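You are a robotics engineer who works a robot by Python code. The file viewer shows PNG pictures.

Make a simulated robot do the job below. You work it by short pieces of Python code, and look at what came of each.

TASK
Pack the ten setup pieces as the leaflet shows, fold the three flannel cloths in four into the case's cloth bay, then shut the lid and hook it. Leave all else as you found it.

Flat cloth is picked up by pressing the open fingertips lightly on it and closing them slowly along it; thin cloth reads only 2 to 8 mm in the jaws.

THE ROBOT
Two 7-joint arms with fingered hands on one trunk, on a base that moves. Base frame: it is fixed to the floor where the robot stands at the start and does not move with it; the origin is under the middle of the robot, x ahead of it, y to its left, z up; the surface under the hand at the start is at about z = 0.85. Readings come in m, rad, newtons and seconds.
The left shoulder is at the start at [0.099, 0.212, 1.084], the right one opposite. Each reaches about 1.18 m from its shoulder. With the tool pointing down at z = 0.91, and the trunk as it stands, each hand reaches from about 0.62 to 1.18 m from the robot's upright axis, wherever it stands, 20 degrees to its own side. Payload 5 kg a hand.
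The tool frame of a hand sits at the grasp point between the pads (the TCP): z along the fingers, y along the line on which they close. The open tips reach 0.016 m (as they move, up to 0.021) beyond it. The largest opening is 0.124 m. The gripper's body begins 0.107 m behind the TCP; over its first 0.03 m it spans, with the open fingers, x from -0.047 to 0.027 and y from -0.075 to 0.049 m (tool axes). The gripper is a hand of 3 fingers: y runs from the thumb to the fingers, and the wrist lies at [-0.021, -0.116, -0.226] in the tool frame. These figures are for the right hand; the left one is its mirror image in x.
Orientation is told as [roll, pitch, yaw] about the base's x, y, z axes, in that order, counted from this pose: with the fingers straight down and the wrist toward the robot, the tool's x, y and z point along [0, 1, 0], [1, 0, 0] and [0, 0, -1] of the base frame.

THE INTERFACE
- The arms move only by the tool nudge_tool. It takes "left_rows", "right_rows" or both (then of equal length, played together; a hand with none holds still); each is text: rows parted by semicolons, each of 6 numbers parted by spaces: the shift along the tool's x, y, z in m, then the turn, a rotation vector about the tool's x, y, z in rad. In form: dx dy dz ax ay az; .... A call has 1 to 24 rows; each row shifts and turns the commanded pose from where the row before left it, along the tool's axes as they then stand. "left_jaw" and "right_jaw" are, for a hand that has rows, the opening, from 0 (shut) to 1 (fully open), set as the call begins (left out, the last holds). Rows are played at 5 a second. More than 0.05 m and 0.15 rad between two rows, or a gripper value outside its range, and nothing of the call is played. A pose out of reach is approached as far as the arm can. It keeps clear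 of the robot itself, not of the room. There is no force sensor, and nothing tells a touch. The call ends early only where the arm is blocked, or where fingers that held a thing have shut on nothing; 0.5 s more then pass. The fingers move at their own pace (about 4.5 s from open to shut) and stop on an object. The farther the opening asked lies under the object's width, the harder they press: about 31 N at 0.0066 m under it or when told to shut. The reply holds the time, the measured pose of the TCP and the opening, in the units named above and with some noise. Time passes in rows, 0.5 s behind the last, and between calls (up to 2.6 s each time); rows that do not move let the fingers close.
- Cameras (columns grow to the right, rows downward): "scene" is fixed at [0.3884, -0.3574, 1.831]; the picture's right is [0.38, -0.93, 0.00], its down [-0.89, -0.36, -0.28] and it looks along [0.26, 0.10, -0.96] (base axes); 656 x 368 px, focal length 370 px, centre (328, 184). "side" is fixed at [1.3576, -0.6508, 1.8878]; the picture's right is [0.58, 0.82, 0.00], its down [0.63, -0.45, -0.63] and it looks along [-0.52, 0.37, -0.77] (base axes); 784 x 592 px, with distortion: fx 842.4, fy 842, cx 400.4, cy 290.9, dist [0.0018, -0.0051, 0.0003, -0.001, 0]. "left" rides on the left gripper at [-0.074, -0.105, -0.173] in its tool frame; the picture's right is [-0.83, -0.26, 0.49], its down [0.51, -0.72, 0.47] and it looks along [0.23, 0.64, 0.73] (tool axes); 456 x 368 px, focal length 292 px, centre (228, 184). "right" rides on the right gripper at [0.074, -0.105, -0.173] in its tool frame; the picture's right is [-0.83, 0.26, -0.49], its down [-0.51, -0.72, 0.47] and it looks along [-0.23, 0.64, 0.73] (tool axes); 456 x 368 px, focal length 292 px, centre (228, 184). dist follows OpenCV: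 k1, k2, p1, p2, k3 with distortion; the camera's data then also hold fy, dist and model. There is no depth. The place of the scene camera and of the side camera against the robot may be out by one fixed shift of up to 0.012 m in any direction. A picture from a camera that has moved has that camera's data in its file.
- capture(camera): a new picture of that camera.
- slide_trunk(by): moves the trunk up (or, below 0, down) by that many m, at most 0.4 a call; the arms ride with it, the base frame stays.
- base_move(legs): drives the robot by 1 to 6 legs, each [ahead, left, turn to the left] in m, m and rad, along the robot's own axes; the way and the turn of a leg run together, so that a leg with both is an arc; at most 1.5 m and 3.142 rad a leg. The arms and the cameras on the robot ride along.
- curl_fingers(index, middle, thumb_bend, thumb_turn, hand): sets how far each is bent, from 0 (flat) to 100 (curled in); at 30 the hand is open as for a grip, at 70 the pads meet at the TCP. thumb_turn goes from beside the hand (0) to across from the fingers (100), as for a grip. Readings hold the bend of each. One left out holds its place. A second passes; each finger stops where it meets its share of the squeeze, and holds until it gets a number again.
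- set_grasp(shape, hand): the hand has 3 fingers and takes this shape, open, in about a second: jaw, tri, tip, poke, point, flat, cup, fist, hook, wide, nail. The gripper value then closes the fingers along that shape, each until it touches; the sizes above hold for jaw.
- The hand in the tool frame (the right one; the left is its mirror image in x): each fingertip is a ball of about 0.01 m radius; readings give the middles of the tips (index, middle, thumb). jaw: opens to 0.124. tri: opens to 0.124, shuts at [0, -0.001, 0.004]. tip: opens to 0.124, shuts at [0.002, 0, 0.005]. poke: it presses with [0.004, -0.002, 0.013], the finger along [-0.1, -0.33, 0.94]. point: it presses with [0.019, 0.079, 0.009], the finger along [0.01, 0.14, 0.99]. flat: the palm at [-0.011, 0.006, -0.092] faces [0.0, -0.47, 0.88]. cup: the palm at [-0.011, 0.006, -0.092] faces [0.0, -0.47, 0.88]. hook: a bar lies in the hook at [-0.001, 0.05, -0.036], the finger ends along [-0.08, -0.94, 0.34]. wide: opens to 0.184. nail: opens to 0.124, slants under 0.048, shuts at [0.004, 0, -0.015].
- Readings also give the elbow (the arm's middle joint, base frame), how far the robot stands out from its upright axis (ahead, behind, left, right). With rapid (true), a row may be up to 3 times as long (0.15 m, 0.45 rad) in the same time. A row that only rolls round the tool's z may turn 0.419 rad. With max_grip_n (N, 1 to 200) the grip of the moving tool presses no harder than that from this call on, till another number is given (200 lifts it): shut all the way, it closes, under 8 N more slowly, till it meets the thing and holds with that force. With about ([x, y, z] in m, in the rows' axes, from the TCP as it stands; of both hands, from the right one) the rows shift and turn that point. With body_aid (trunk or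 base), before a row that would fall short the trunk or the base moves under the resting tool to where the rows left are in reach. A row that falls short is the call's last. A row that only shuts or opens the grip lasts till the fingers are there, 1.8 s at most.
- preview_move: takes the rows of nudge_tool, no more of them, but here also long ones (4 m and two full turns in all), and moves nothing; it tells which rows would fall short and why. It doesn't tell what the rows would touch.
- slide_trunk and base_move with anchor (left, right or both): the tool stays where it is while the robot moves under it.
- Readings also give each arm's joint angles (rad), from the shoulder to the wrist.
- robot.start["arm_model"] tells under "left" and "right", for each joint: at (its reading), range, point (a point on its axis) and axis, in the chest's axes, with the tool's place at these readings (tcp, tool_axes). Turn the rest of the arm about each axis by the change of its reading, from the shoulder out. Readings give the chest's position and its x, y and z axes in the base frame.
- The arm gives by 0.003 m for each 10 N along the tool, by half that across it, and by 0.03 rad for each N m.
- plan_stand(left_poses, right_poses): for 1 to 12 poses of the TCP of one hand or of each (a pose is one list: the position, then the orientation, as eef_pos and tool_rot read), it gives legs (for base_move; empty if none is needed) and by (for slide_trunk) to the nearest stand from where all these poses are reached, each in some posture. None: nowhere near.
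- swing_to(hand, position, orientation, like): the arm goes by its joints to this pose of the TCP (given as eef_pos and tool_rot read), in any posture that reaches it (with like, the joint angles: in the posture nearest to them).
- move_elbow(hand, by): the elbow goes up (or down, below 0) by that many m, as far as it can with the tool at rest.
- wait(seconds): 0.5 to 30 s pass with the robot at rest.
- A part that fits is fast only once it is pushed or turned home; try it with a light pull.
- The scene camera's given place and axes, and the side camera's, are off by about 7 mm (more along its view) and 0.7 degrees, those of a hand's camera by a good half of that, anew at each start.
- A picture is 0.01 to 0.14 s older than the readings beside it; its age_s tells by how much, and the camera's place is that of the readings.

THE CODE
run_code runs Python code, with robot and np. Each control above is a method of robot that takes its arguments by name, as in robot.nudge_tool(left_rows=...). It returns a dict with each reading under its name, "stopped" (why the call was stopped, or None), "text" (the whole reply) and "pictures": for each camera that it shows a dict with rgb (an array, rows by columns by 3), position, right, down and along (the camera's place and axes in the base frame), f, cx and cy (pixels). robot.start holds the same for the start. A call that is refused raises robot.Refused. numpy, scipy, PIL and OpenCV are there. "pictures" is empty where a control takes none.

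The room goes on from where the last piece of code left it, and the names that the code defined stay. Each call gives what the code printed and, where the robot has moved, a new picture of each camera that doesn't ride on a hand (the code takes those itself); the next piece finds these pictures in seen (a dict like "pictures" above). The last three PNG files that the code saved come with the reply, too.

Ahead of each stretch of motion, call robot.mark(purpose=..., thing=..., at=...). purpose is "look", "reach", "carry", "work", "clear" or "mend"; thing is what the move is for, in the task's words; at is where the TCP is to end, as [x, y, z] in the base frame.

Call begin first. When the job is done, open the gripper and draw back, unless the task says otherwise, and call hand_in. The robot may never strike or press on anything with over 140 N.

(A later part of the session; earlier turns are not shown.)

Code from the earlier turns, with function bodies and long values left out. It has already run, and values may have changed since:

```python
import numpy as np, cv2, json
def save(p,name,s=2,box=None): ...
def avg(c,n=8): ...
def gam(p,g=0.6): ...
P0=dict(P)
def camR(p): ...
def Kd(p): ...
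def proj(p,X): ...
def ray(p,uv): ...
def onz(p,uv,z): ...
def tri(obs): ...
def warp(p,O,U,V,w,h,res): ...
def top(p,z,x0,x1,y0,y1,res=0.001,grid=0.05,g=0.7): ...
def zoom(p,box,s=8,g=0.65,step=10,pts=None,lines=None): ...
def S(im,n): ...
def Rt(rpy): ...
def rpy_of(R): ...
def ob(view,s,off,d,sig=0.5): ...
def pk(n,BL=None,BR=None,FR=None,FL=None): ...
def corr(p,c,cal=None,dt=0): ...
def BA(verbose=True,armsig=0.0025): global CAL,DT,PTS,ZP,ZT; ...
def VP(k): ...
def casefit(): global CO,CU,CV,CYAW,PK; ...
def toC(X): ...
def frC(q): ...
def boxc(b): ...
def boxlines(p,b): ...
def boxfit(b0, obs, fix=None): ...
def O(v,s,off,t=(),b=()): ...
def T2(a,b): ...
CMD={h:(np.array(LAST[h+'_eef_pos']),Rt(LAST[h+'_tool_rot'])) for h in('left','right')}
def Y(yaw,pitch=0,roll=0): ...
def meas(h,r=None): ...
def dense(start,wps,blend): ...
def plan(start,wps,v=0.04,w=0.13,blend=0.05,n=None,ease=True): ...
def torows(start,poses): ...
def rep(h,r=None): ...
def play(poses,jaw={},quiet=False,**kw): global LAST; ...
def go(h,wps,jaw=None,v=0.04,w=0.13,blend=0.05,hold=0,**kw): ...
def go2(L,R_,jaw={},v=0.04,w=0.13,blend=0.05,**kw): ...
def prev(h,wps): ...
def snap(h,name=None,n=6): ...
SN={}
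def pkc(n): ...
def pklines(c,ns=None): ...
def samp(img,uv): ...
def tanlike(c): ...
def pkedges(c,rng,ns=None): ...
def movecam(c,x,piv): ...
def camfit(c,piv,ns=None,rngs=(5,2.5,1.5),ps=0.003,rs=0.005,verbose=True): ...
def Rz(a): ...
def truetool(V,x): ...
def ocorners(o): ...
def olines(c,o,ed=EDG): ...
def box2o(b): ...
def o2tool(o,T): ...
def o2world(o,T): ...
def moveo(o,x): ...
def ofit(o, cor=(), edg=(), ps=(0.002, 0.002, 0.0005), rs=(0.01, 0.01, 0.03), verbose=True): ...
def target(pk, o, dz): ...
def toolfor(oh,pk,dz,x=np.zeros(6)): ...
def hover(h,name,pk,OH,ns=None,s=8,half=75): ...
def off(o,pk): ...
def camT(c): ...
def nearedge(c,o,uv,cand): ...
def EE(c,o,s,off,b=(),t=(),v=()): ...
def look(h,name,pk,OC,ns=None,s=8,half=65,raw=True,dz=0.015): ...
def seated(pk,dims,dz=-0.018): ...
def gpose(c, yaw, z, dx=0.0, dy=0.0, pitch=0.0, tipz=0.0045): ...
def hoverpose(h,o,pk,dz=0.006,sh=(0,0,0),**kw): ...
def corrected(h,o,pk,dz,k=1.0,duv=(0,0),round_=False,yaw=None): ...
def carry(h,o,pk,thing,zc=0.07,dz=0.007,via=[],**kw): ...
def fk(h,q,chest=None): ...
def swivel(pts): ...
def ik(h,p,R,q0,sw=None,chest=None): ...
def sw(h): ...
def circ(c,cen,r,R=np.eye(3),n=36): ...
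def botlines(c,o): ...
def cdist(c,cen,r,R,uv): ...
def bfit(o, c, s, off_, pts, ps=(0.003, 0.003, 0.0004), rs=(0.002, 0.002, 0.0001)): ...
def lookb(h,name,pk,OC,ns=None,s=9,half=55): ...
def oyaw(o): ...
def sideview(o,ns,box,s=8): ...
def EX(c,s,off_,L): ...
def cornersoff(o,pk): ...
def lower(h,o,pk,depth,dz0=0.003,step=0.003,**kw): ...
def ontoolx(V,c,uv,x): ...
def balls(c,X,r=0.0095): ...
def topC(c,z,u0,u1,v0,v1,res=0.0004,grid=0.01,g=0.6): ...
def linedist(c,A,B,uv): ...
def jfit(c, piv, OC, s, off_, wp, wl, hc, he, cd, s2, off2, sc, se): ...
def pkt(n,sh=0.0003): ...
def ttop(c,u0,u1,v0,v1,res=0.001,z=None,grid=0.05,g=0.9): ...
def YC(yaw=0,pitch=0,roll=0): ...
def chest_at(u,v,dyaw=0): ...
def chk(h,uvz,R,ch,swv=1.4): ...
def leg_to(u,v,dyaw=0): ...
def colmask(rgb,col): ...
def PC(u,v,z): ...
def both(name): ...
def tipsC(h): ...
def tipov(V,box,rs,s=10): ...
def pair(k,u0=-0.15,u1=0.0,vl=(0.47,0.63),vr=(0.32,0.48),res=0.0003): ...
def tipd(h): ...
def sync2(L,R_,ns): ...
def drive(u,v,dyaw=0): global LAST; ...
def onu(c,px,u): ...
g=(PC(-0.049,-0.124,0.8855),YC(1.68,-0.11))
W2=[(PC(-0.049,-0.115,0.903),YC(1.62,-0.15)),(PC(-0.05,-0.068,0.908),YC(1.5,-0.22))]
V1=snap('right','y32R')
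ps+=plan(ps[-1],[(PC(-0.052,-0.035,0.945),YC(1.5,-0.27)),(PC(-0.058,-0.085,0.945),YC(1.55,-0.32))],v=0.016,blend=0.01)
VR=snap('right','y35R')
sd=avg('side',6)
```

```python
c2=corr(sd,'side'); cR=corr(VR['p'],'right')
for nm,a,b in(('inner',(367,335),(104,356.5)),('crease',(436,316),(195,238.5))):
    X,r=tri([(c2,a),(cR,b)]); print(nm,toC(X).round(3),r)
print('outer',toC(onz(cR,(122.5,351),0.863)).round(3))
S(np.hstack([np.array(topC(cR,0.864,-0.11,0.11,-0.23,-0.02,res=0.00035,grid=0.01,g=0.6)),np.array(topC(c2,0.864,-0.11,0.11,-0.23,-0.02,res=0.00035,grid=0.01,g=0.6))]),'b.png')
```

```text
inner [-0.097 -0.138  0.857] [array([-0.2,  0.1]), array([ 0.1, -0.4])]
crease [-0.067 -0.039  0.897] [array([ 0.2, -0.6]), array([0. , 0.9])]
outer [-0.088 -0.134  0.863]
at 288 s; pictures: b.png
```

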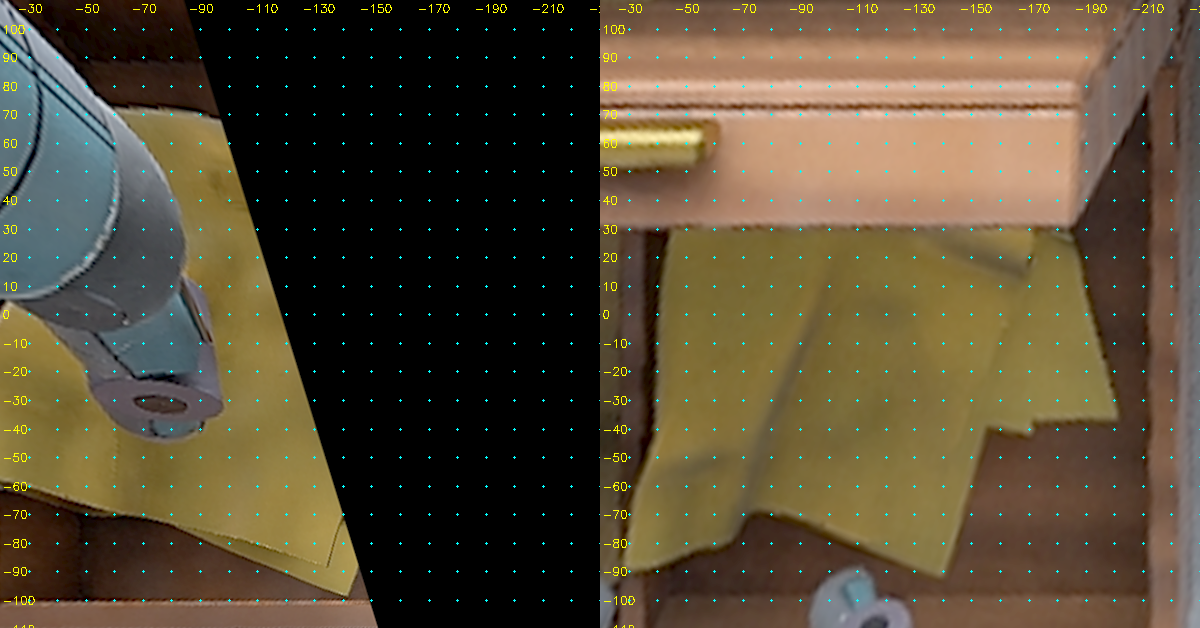

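```python
def tippose(uvz,R,tip): return (frC(uvz)-R@np.array(tip),R)
Rt_=YC(1.55,-0.32); th=(0,-0.021,0.004)
a=tippose((-0.066,-0.121,0.90),Rt_,th); b=tippose((-0.066,-0.121,0.8695),Rt_,th); c_=tippose((-0.056,-0.168,0.8695),Rt_,th)
print(prev('right',[a,b,c_]))
ps=plan(CMD['right'],[a],n=4)+plan(a,[b],n=4)
play({'right':ps},{'right':0.02}); print(tipsC('right').round(4).tolist())
sd=avg('side',6); S(zoom(sd,(290,270,490,440),s=5,step=50,g=0.7),'a.png')
```

```text
every row is in reach
right fingertips at the last pose, as now bent (base frame): [[0.757, -0.235, 0.888], [0.782, -0.241, 0.888], [0.745, -0.312, 0.864]]
right pos [ 0.7569 -0.2273  0.8817] rpy [0.0, -0.318, 1.299] err mm [0.1 1.1 1.8] rot err [-0.002  0.001 -0.002] gap 0.0189 tips [[0.0091, 0.0174, 0.0057], [-0.0156, 0.0192, 0.0052], [-0.0004, -0.0183, 0.0035]] q [1.873, 0.735, -1.447, 0.902, 2.433, -1.346, -1.567] elb [0.2961, -0.3351, 1.118]
[[-0.0744, -0.0827, 0.8817], [-0.0497, -0.0817, 0.8828], [-0.0657, -0.1175, 0.8727]]
at 290 s; pictures: scene, side, a.png
```

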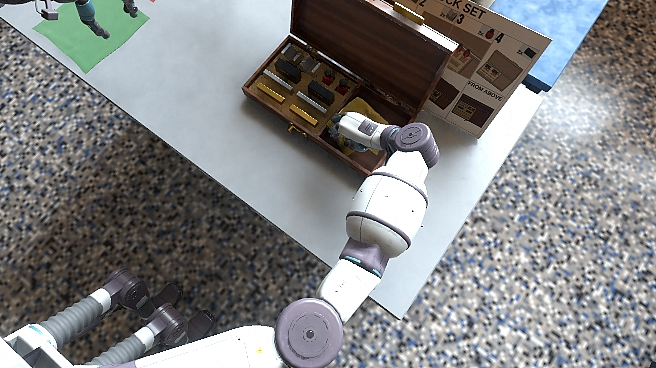

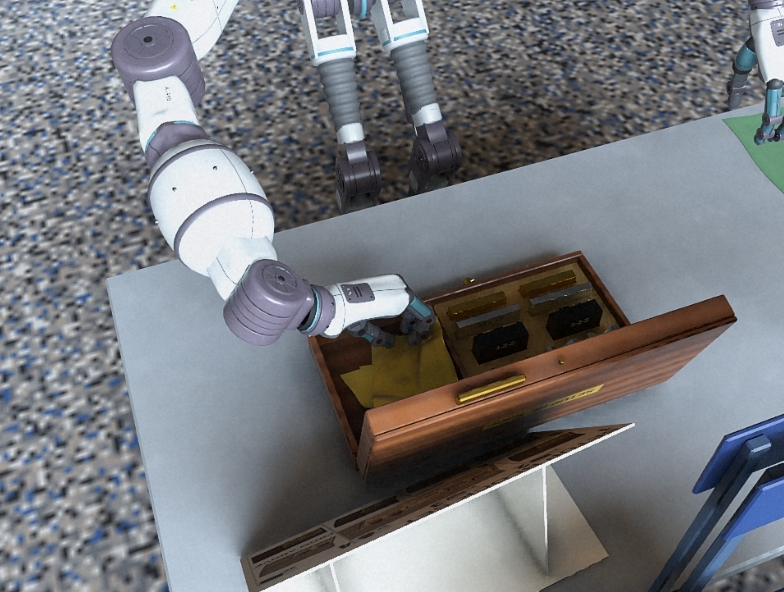

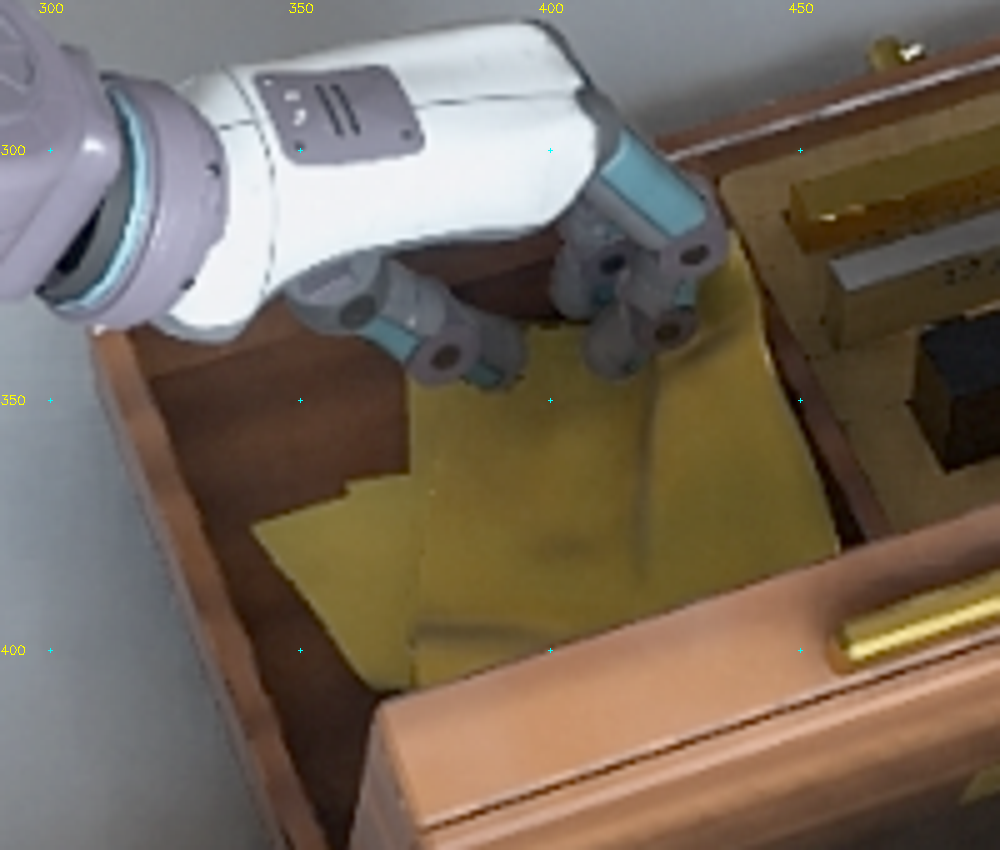

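```python
th=(0,-0.0183,0.0035)
b2=tippose((-0.062,-0.140,0.8712),YC(1.55,-0.24),th); c_=tippose((-0.055,-0.168,0.8712),YC(1.55,-0.15),th)
up=tippose((-0.055,-0.166,0.925),YC(1.5,-0.12),th)
ps=plan(CMD['right'],[b2,c_],n=6,blend=0.005)
play({'right':ps})
robot.mark(purpose='clear',thing='yellow flannel cloth',at=[float(x) for x in PC(-0.10,-0.14,1.0)])
go('right',[up,(PC(-0.07,-0.15,0.99),YC(0.6,0))],jaw=0.07,v=0.02,w=0.14,blend=0.02)
VR=snap('right','y36R'); S(zoom(VR['p'],(0,60,300,368),s=3,step=50,g=0.6),'z.png')
sd=avg('side',6); S(zoom(sd,(290,270,490,440),s=5,step=50,g=0.7),'a.png')
c2=corr(sd,'side'); cR=corr(VR['p'],'right')
S(np.hstack([np.array(topC(cR,0.866,-0.11,0.11,-0.23,-0.02,res=0.00035,grid=0.01,g=0.6)),np.array(topC(c2,0.866,-0.11,0.11,-0.23,-0.02,res=0.00035,grid=0.01,g=0.6))]),'b.png')
```

```text
right pos [ 0.7562 -0.2762  0.8801] rpy [0.0, -0.152, 1.3] err mm [0.7 1.5 2.7] rot err [ 0.002 -0.001 -0.001] gap 0.0216 tips [[0.0091, 0.0188, 0.0046], [-0.0158, 0.0202, 0.0039], [-0.0006, -0.0226, 0.0038]] q [1.927, 0.714, -1.491, 0.824, 2.3, -1.401, -1.557] elb [0.308, -0.3289, 1.1359]
right pos [ 0.7415 -0.2726  0.9899] rpy [-0.002, -0.002, 0.352] err mm [ 0.8  0.9 -0.1] rot err [-0.001 -0.003  0.001] gap 0.0675 tips [[0.009, 0.0441, 0.0048], [-0.0159, 0.0438, 0.0034], [-0.0004, -0.0462, 0.0041]] q [2.283, 0.976, -1.808, 1.466, 1.782, -0.857, -0.169] elb [0.202, -0.3958, 1.243]
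at 294 s; pictures: scene, side, z.png, a.png, b.png
```

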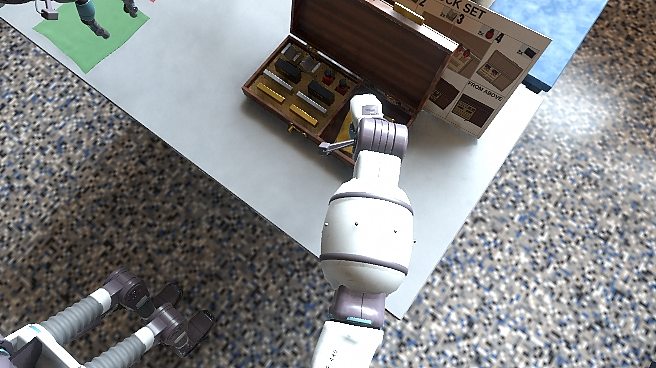

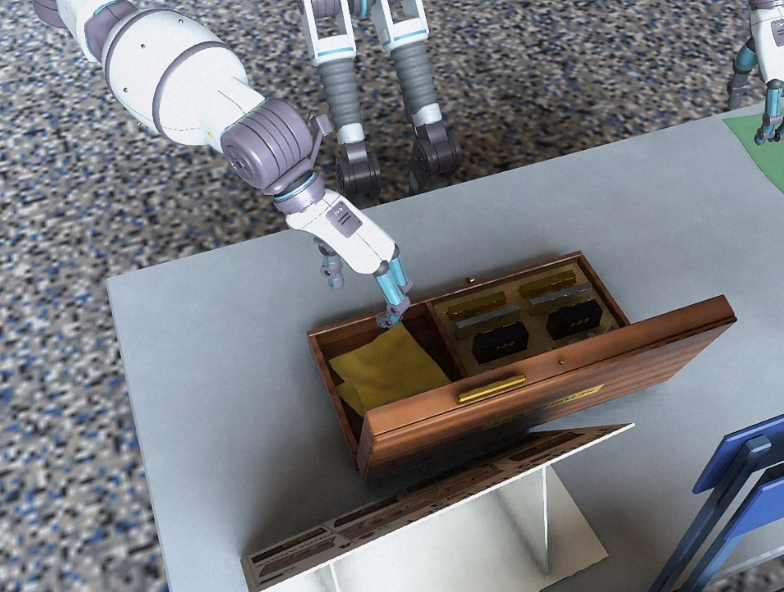

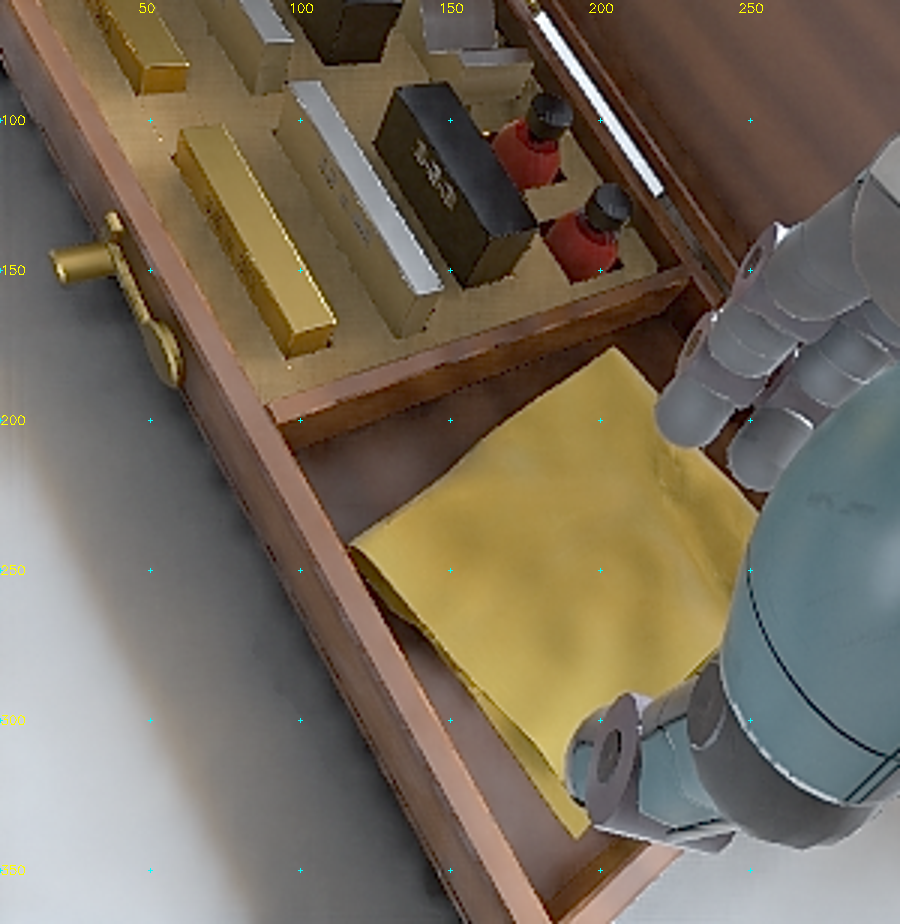

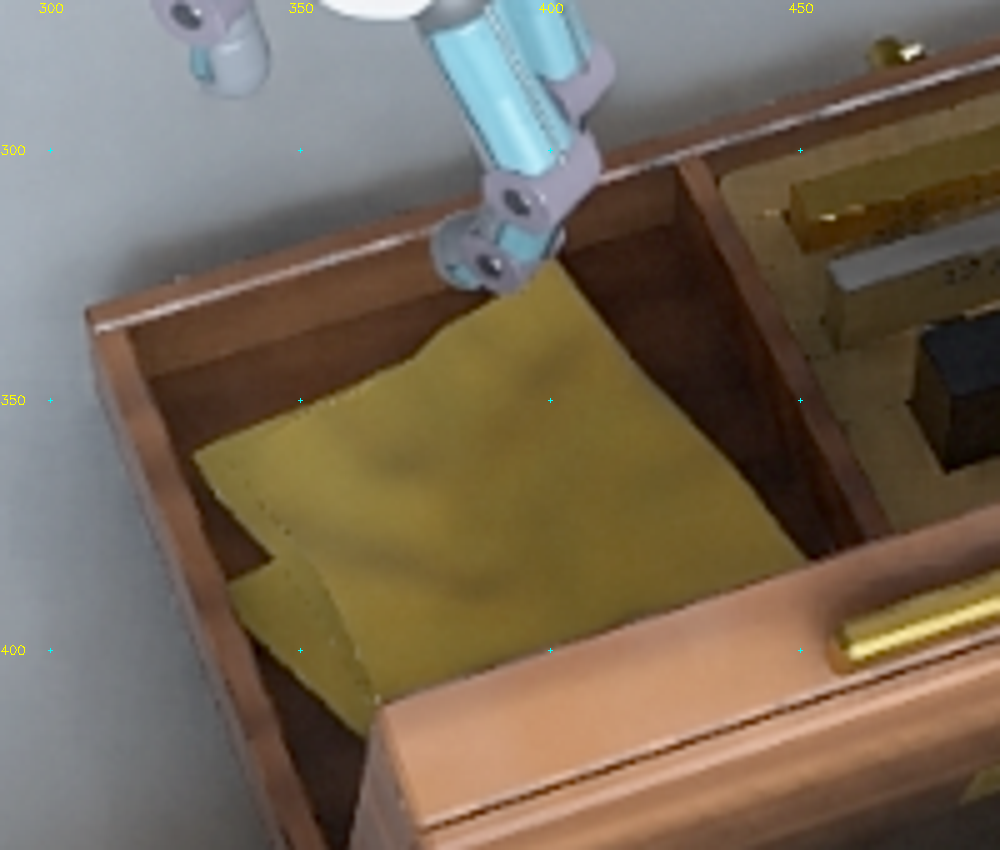

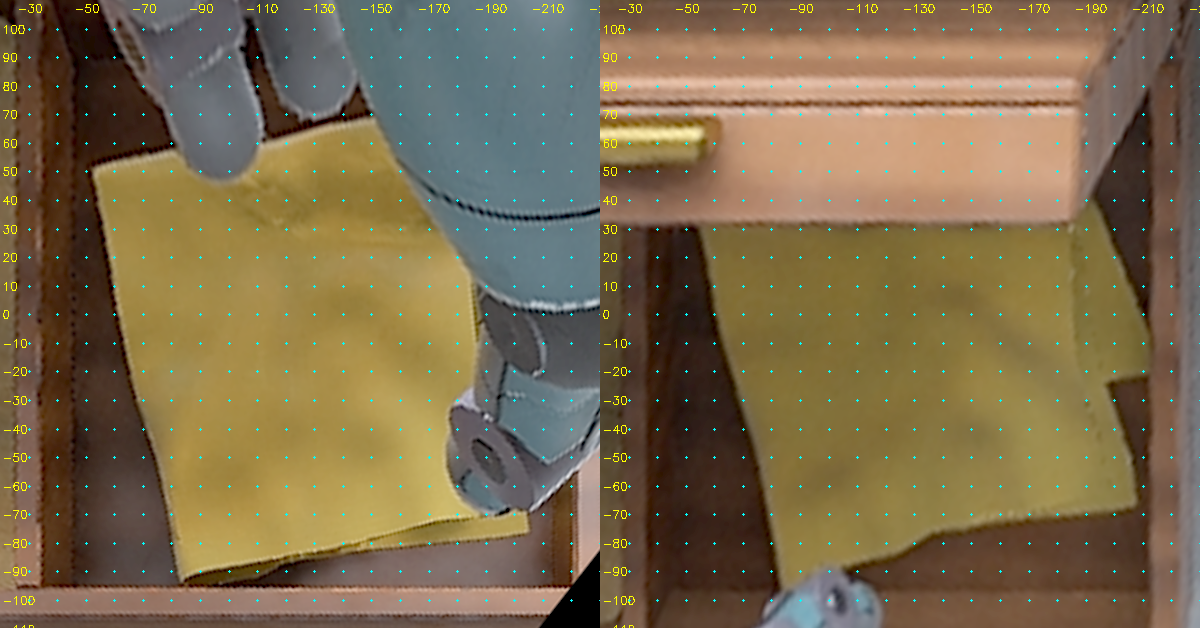

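```python
robot.mark(purpose='mend',thing='yellow flannel cloth: bring its ends together',at=[float(x) for x in PC(-0.10,-0.13,0.876)])
Rf=YC(0.17,0.0); ft=(-0.0035,0.055,0.0048)
P1=np.array([-0.0765,-0.128]); dd=np.array([np.cos(0.17),np.sin(0.17)])
a=tippose((*P1,0.905),Rf,ft); b=tippose((*P1,0.872),Rf,ft)
print(prev('right',[a,b]))
go('right',[a,b],jaw=0.09,v=0.015,blend=0.01); print(tipsC('right').round(4).tolist())
VR=snap('right','y37R'); S(zoom(VR['p'],(100,60,330,280),s=4,step=50,g=0.6),'z.png')
sd=avg('side',6); S(zoom(sd,(290,270,490,440),s=5,step=50,g=0.7),'a.png')
```

```text
every row is in reach
right fingertips at the last pose, as now bent (base frame): [[0.731, -0.236, 0.872], [0.729, -0.261, 0.873], [0.64, -0.238, 0.873]]
right pos [ 0.6855 -0.2419  0.8773] rpy [0.0, -0.005, -0.077] err mm [0.2 0.9 0.5] rot err [-0.    -0.005  0.002] gap 0.0906 tips [[0.0086, 0.0551, 0.0042], [-0.0158, 0.0552, 0.0046], [0.0003, -0.0564, 0.0044]] q [2.241, 1.049, -1.965, 1.772, 1.129, -0.768, 0.784] elb [0.1708, -0.4101, 1.2231]
[[-0.0785, -0.1151, 0.8734], [-0.0742, -0.1391, 0.873], [-0.1869, -0.1423, 0.8726]]
at 297 s; pictures: scene, side, z.png, a.png
```

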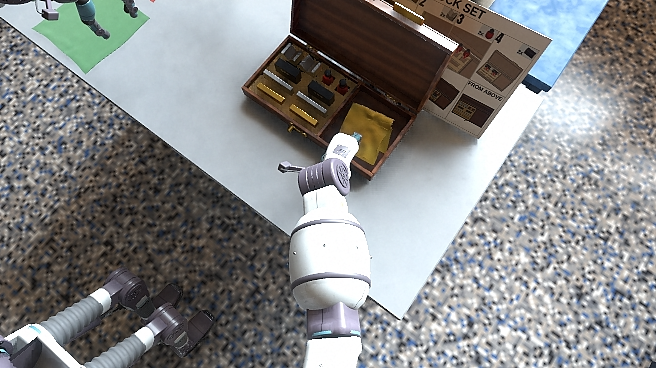

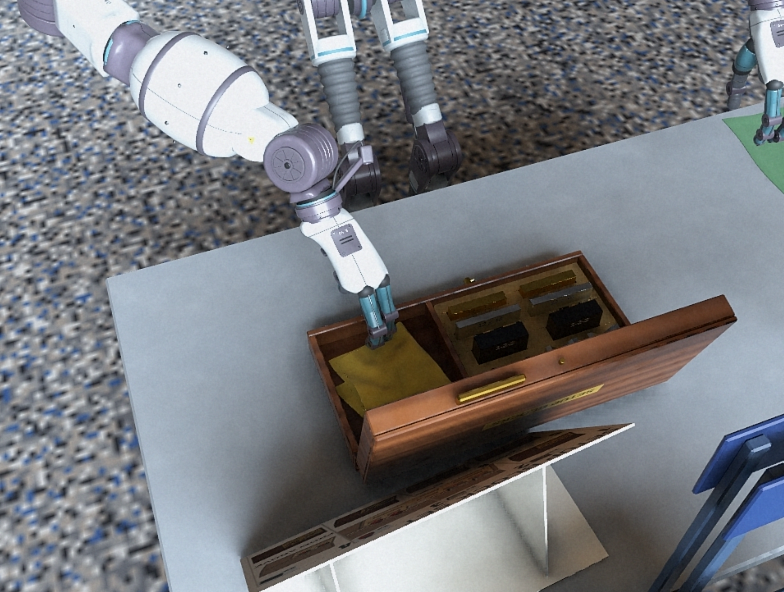

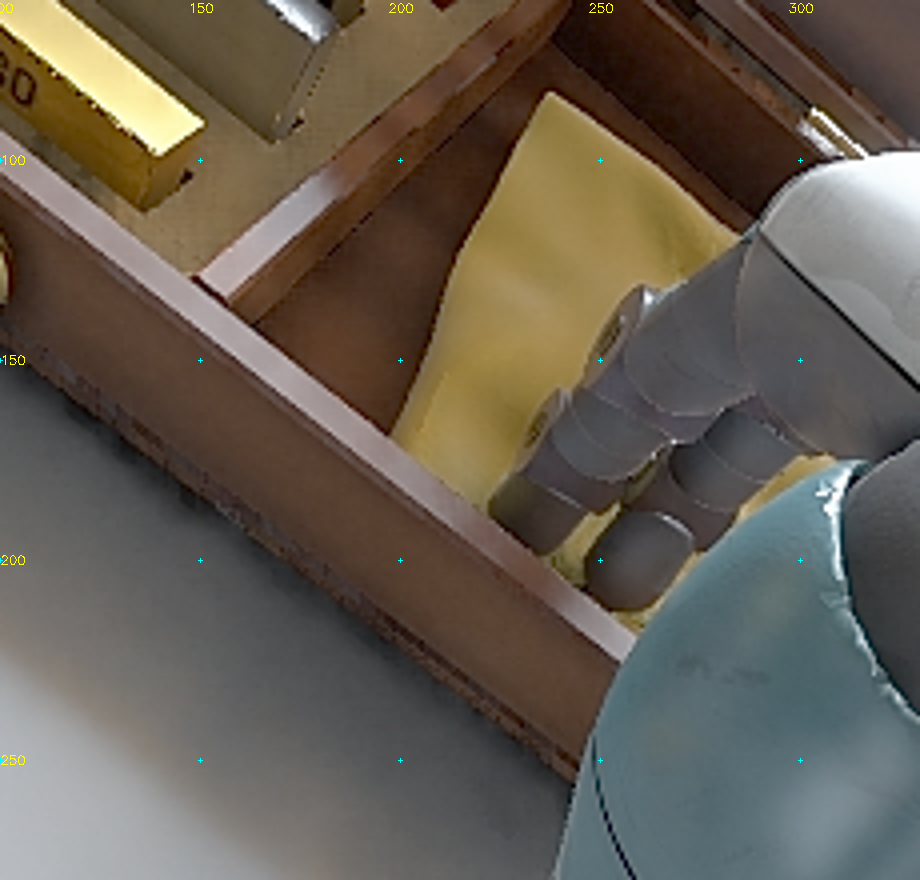

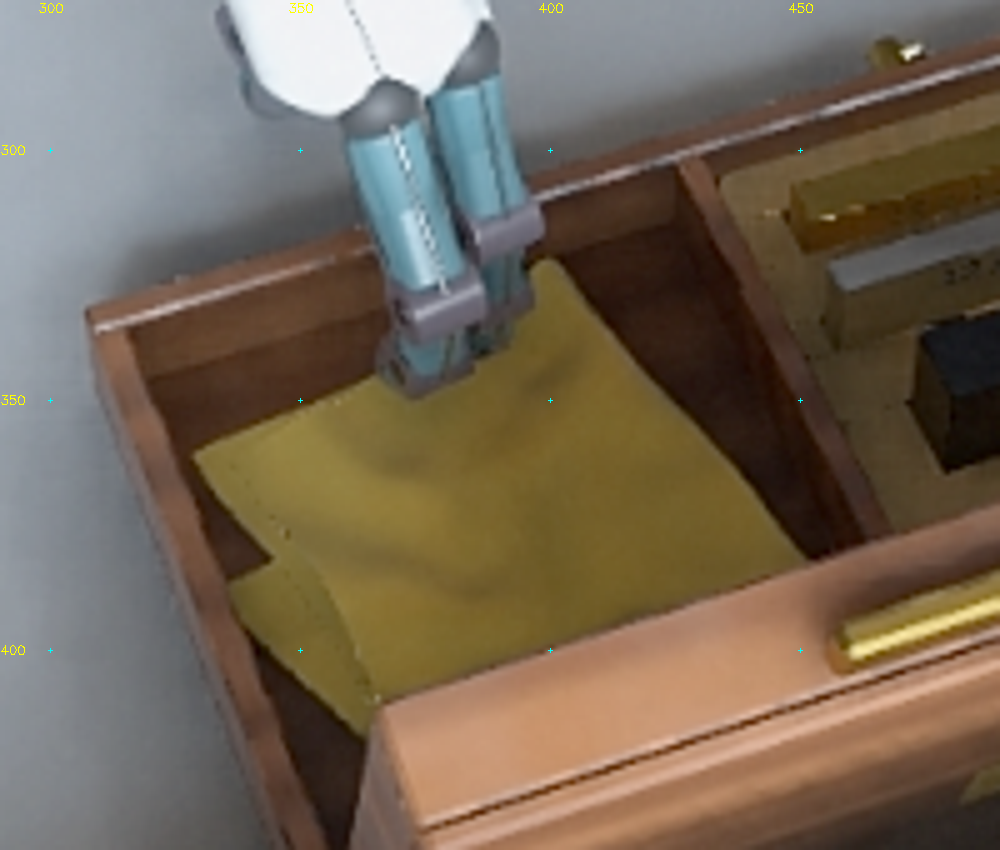

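```python
b=tippose((*P1,0.8698),Rf,ft); c_=tippose((*(P1+0.018*dd),0.8698),Rf,ft)
play({'right':[b]+plan(b,[c_],n=3)}); print(tipsC('right').round(4).tolist())
sd=avg('side',6); sc=avg('scene',8)
S(np.hstack([np.array(topC(corr(sc,'scene'),0.866,-0.11,0.11,-0.23,-0.02,res=0.00035,grid=0.01,g=0.6)),np.array(topC(corr(sd,'side'),0.866,-0.11,0.11,-0.23,-0.02,res=0.00035,grid=0.01,g=0.6))]),'b.png')
VR=snap('right','y38R'); S(zoom(VR['p'],(100,60,330,280),s=4,step=50,g=0.6),'z.png')
```

```text
right pos [ 0.7038 -0.2423  0.8756] rpy [0.0, -0.005, -0.075] err mm [0.5 1.9 1. ] rot err [-0.    -0.005  0.004] gap 0.0906 tips [[0.0086, 0.0551, 0.0042], [-0.0149, 0.0545, 0.0051], [0.0003, -0.0564, 0.0044]] q [2.25, 1.009, -1.984, 1.721, 1.155, -0.747, 0.77] elb [0.1878, -0.4029, 1.2261]
[[-0.0607, -0.1108, 0.8717], [-0.0572, -0.1341, 0.8708], [-0.1691, -0.1383, 0.8709]]
at 298 s; pictures: scene, side, b.png, z.png
```

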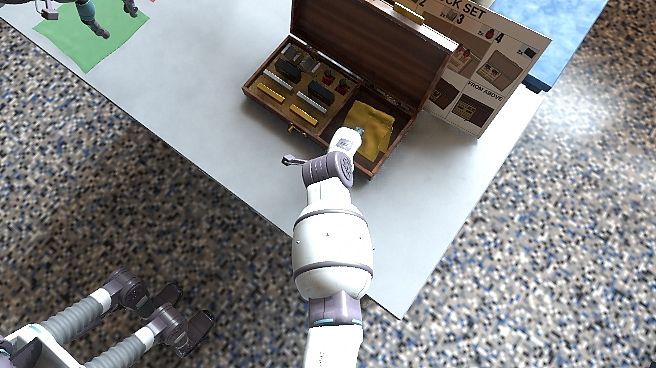

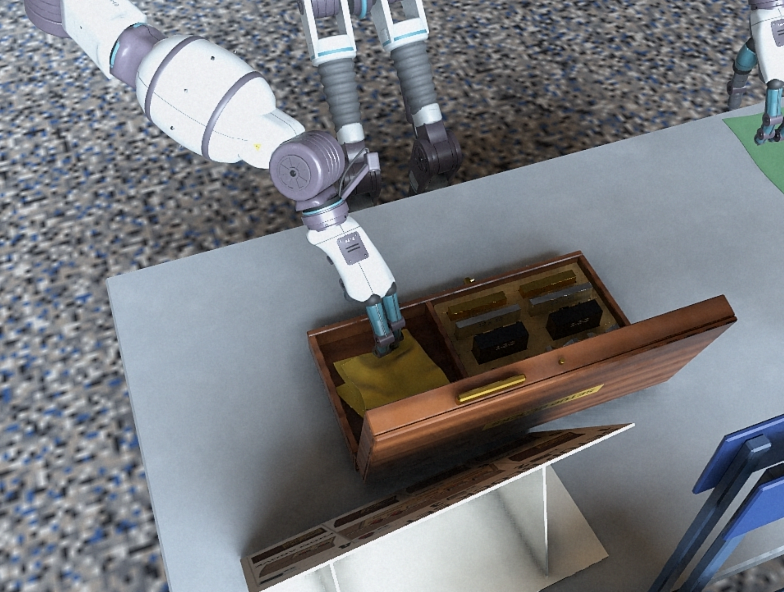

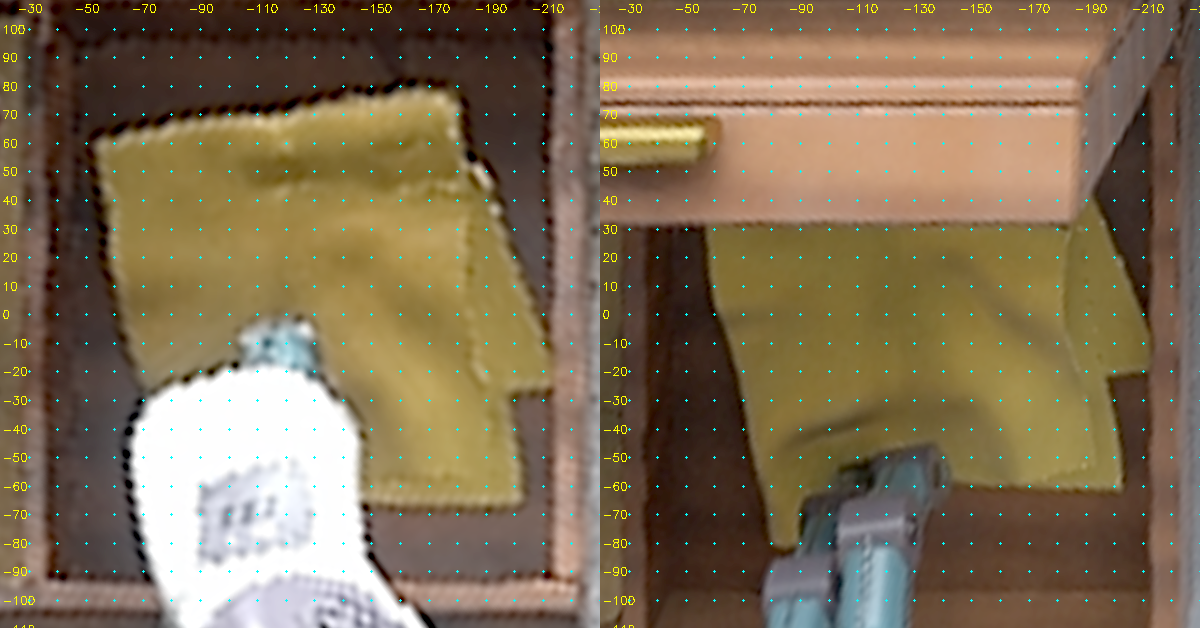

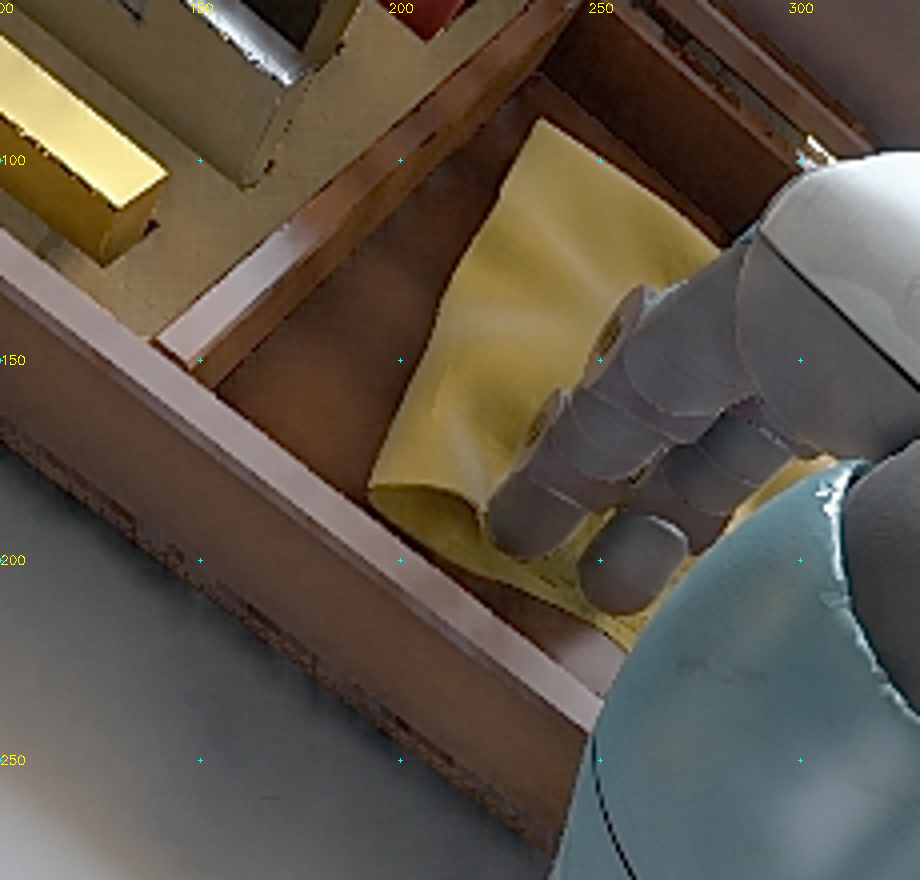

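```python
d0=tippose((*(P1+0.018*dd+[-0.002,0]),0.8686),Rf,ft); d1=tippose((*(P1+0.038*dd),0.8692),Rf,ft)
play({'right':[tippose((*(P1+0.019*dd),0.8686),Rf,ft)]+plan(d0,[d1],n=3)}); print(tipsC('right').round(4).tolist())
robot.mark(purpose='clear',thing='yellow flannel cloth',at=[float(x) for x in PC(-0.14,-0.10,1.0)])
go('right',[tippose((*(P1+0.038*dd),0.92),Rf,ft),(PC(-0.14,-0.10,1.0),YC(0.1,0))],v=0.025,blend=0.02)
sd=avg('side',6); sc=avg('scene',8); VR=snap('right','y39R')
S(np.hstack([np.array(topC(corr(sc,'scene'),0.866,-0.11,0.11,-0.23,-0.02,res=0.00035,grid=0.01,g=0.6)),np.array(topC(corr(sd,'side'),0.866,-0.11,0.11,-0.23,-0.02,res=0.00035,grid=0.01,g=0.6))]),'b.png')
S(zoom(VR['p'],(100,100,330,320),s=4,step=50,g=0.6),'z.png')
```

```text
right pos [ 0.7236 -0.245   0.8752] rpy [0.0, -0.005, -0.077] err mm [0.4 0.8 1.2] rot err [-0.    -0.005  0.002] gap 0.0909 tips [[0.0086, 0.0551, 0.0042], [-0.0161, 0.0554, 0.005], [0.0003, -0.0564, 0.0044]] q [2.236, 0.974, -1.97, 1.663, 1.183, -0.738, 0.74] elb [0.204, -0.3971, 1.225]
[[-0.0408, -0.1087, 0.8713], [-0.0363, -0.1329, 0.8705], [-0.1492, -0.136, 0.8705]]
right pos [ 0.6856 -0.2072  1.    ] rpy [0.0, -0.002, -0.149] err mm [0.4 0.6 0. ] rot err [-0.    -0.002  0.   ] gap 0.0909 tips [[0.0086, 0.0551, 0.0042], [-0.0161, 0.0554, 0.005], [0.0003, -0.0564, 0.0044]] q [2.431, 1.026, -1.936, 1.848, 1.236, -0.976, 0.859] elb [0.1719, -0.404, 1.2731]
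at 301 s; pictures: scene, side, b.png, z.png
```

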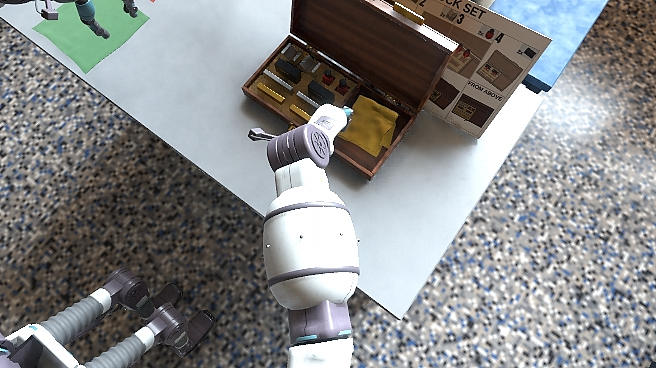

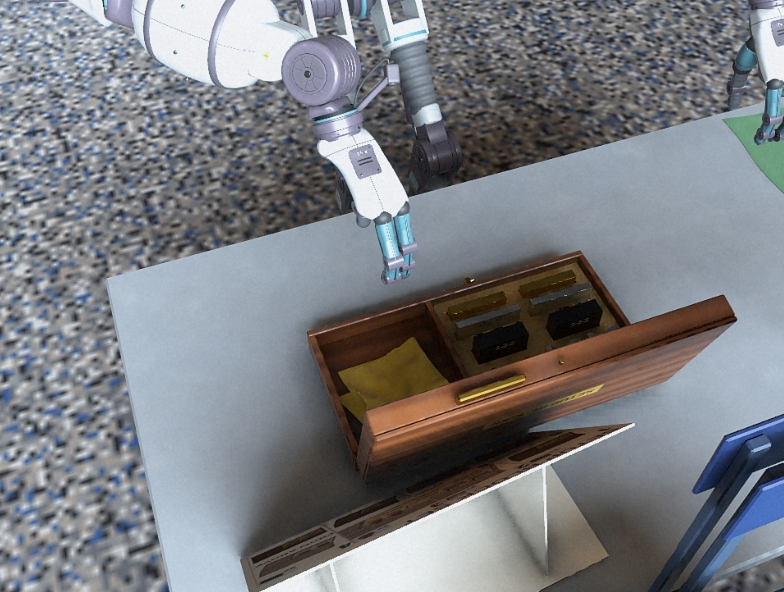

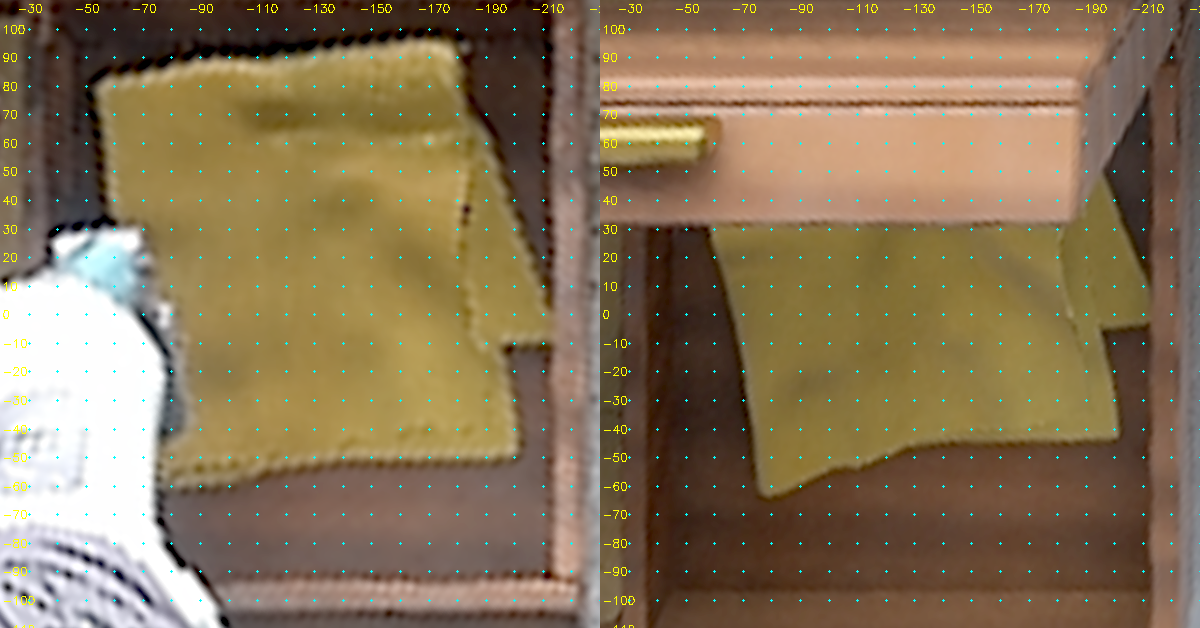

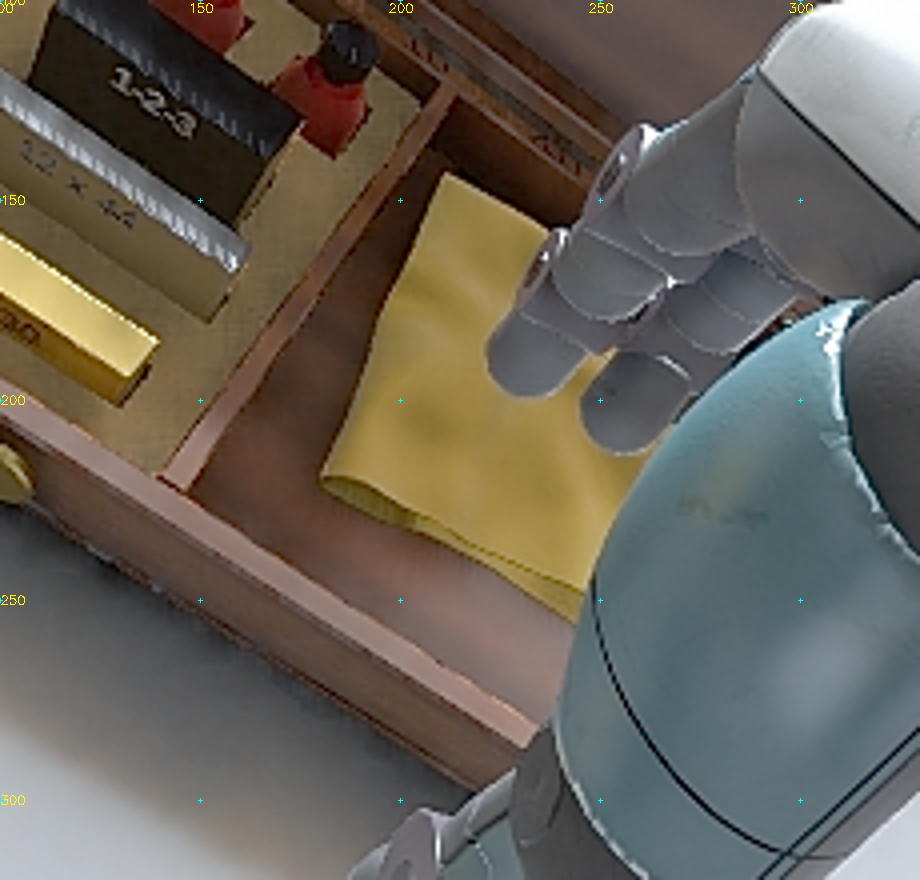

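```python
ch=chest_at(-0.96,0.70); print('green stand')
chk('left',(-0.2,0.888,0.862),YC(0),ch,1.3); chk('right',(-0.21,0.68,0.862),YC(0.1),ch,1.8)
for st in((-0.90,-0.22),(-0.88,-0.28)):
    ch=chest_at(*st); print(st)
    chk('left',(-0.12,-0.27,0.97),YC(-0.1),ch,1.3); chk('right',(-0.12,-0.47,0.97),YC(0.1),ch,1.8)
    chk('left',(0.03,-0.27,0.88),YC(-0.1,0.2),ch,1.3); chk('right',(0.03,-0.47,0.88),YC(0.1,0.2),ch,1.8)
    chk('right',(0.0,-0.37,0.863),YC(1.57),ch,1.8); chk('right',(0.0,-0.10,0.91),YC(1.57,0.2),ch,1.8)
sc=avg('scene',6); S(ttop(corr(sc,'scene'),-0.40,0.30,-0.62,-0.10,0.001),'a.png')
S(ttop(corr(avg('side',6),'side'),-0.40,0.30,-0.62,-0.10,0.001),'b.png')
```

```text
green stand
left (-0.2, 0.888, 0.862) [ 1.57  0.87 -1.14  1.96  0.72 -1.34  1.02] err 0.000 elbow [-0.59  1.26  1.04]
right (-0.21, 0.68, 0.862) [ 2.18  0.6  -1.9   1.92  0.86 -1.13  1.47] err 0.000 elbow [-0.46  0.25  1.22]
(-0.9, -0.22)
left (-0.12, -0.27, 0.97) [ 1.87  0.45 -1.29  1.8   0.81 -1.53  1.14] err 0.000 elbow [-0.38  0.17  1.11]
right (-0.12, -0.47, 0.97) [ 2.43  0.99 -1.99  1.92  1.15 -0.96  1.  ] err 0.000 elbow [-0.54 -0.81  1.28]
left (0.03, -0.27, 0.88) [ 1.88  0.23 -1.33  1.11  0.99 -1.32  0.78] err 0.000 elbow [-0.35  0.07  1.1 ]
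right (0.03, -0.47, 0.88) [ 2.17  0.67 -1.85  1.26  1.46 -0.97  0.56] err 0.000 elbow [-0.42 -0.7   1.21]
right (0.0, -0.37, 0.863) [ 2.09  0.52 -1.82  0.97  2.35 -1.13 -1.35] err 0.000 elbow [-0.38 -0.64  1.18]
right (0.0, -0.1, 0.91) [ 2.14  0.06 -1.8   0.77  2.13 -1.17 -0.97] err 0.000 elbow [-0.34 -0.42  1.21]
(-0.88, -0.28)
left (-0.12, -0.27, 0.97) [ 1.85  0.58 -1.26  1.91  0.83 -1.53  1.12] err 0.000 elbow [-0.39  0.17  1.1 ]
right (-0.12, -0.47, 0.97) [ 2.41  0.92 -1.96  1.98  1.1  -1.03  1.14] err 0.000 elbow [-0.49 -0.85  1.28]
left (0.03, -0.27, 0.88) [ 1.86  0.36 -1.31  1.26  0.99 -1.34  0.78] err 0.000 elbow [-0.35  0.07  1.09]
right (0.03, -0.47, 0.88) [ 2.18  0.63 -1.85  1.35  1.39 -0.99  0.71] err 0.000 elbow [-0.39 -0.75  1.22]
right (0.0, -0.37, 0.863) [ 2.1   0.5  -1.83  1.08  2.32 -1.05 -1.24] err 0.000 elbow [-0.36 -0.69  1.19]
right (0.0, -0.1, 0.91) [ 2.14 -0.02 -1.8   0.76  2.11 -1.14 -0.9 ] err 0.000 elbow [-0.32 -0.45  1.2 ]
at 301 s; pictures: a.png, b.png
```

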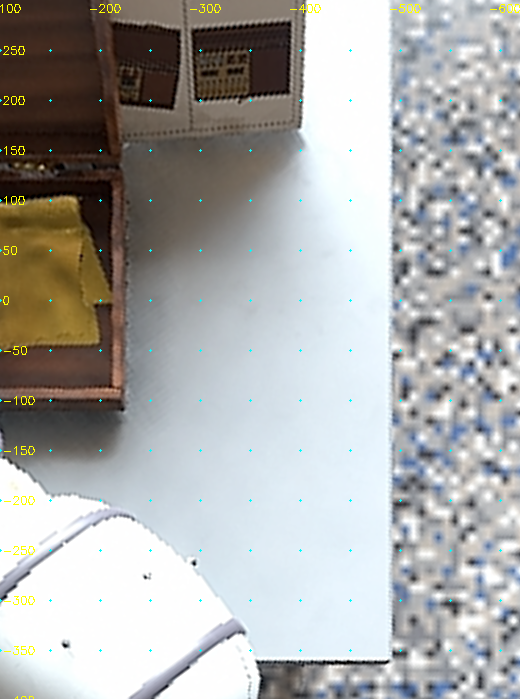

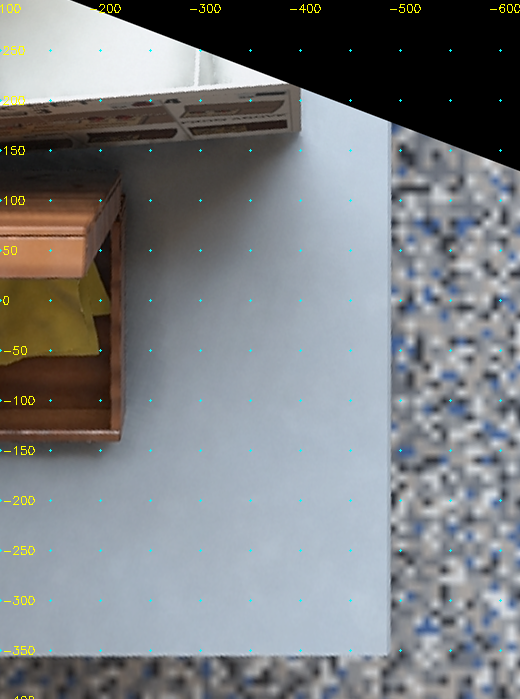

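```python
robot.mark(purpose='reach',thing='green flannel cloth',at=[float(x) for x in PC(-0.21,0.68,0.862)])
drive(-0.965,0.70)
VL,VR=both('g0')
sc=avg('scene',6); sd=avg('side',6)
S(np.hstack([np.array(ttop(corr(VR['p'],'right'),-0.38,-0.02,0.60,0.96,0.0006,grid=0.02)),np.array(ttop(corr(P0['scene'],'scene'),-0.38,-0.02,0.60,0.96,0.0006,grid=0.02))]),'a.png')
S(np.hstack([np.array(ttop(corr(SN['y26R']['p'],'right'),-0.38,-0.02,0.60,0.96,0.0006,grid=0.02)),np.array(ttop(corr(SN['y26L']['p'],'left'),-0.38,-0.02,0.60,0.96,0.0006,grid=0.02))]),'b.png')
```

```text
base [-0.9606  0.7065  0.    ] -0.243 None L [-0.217  1.08   1.   ] R [-0.168  0.424  1.   ]
at 306 s; pictures: scene, side, h.png, a.png, b.png
```

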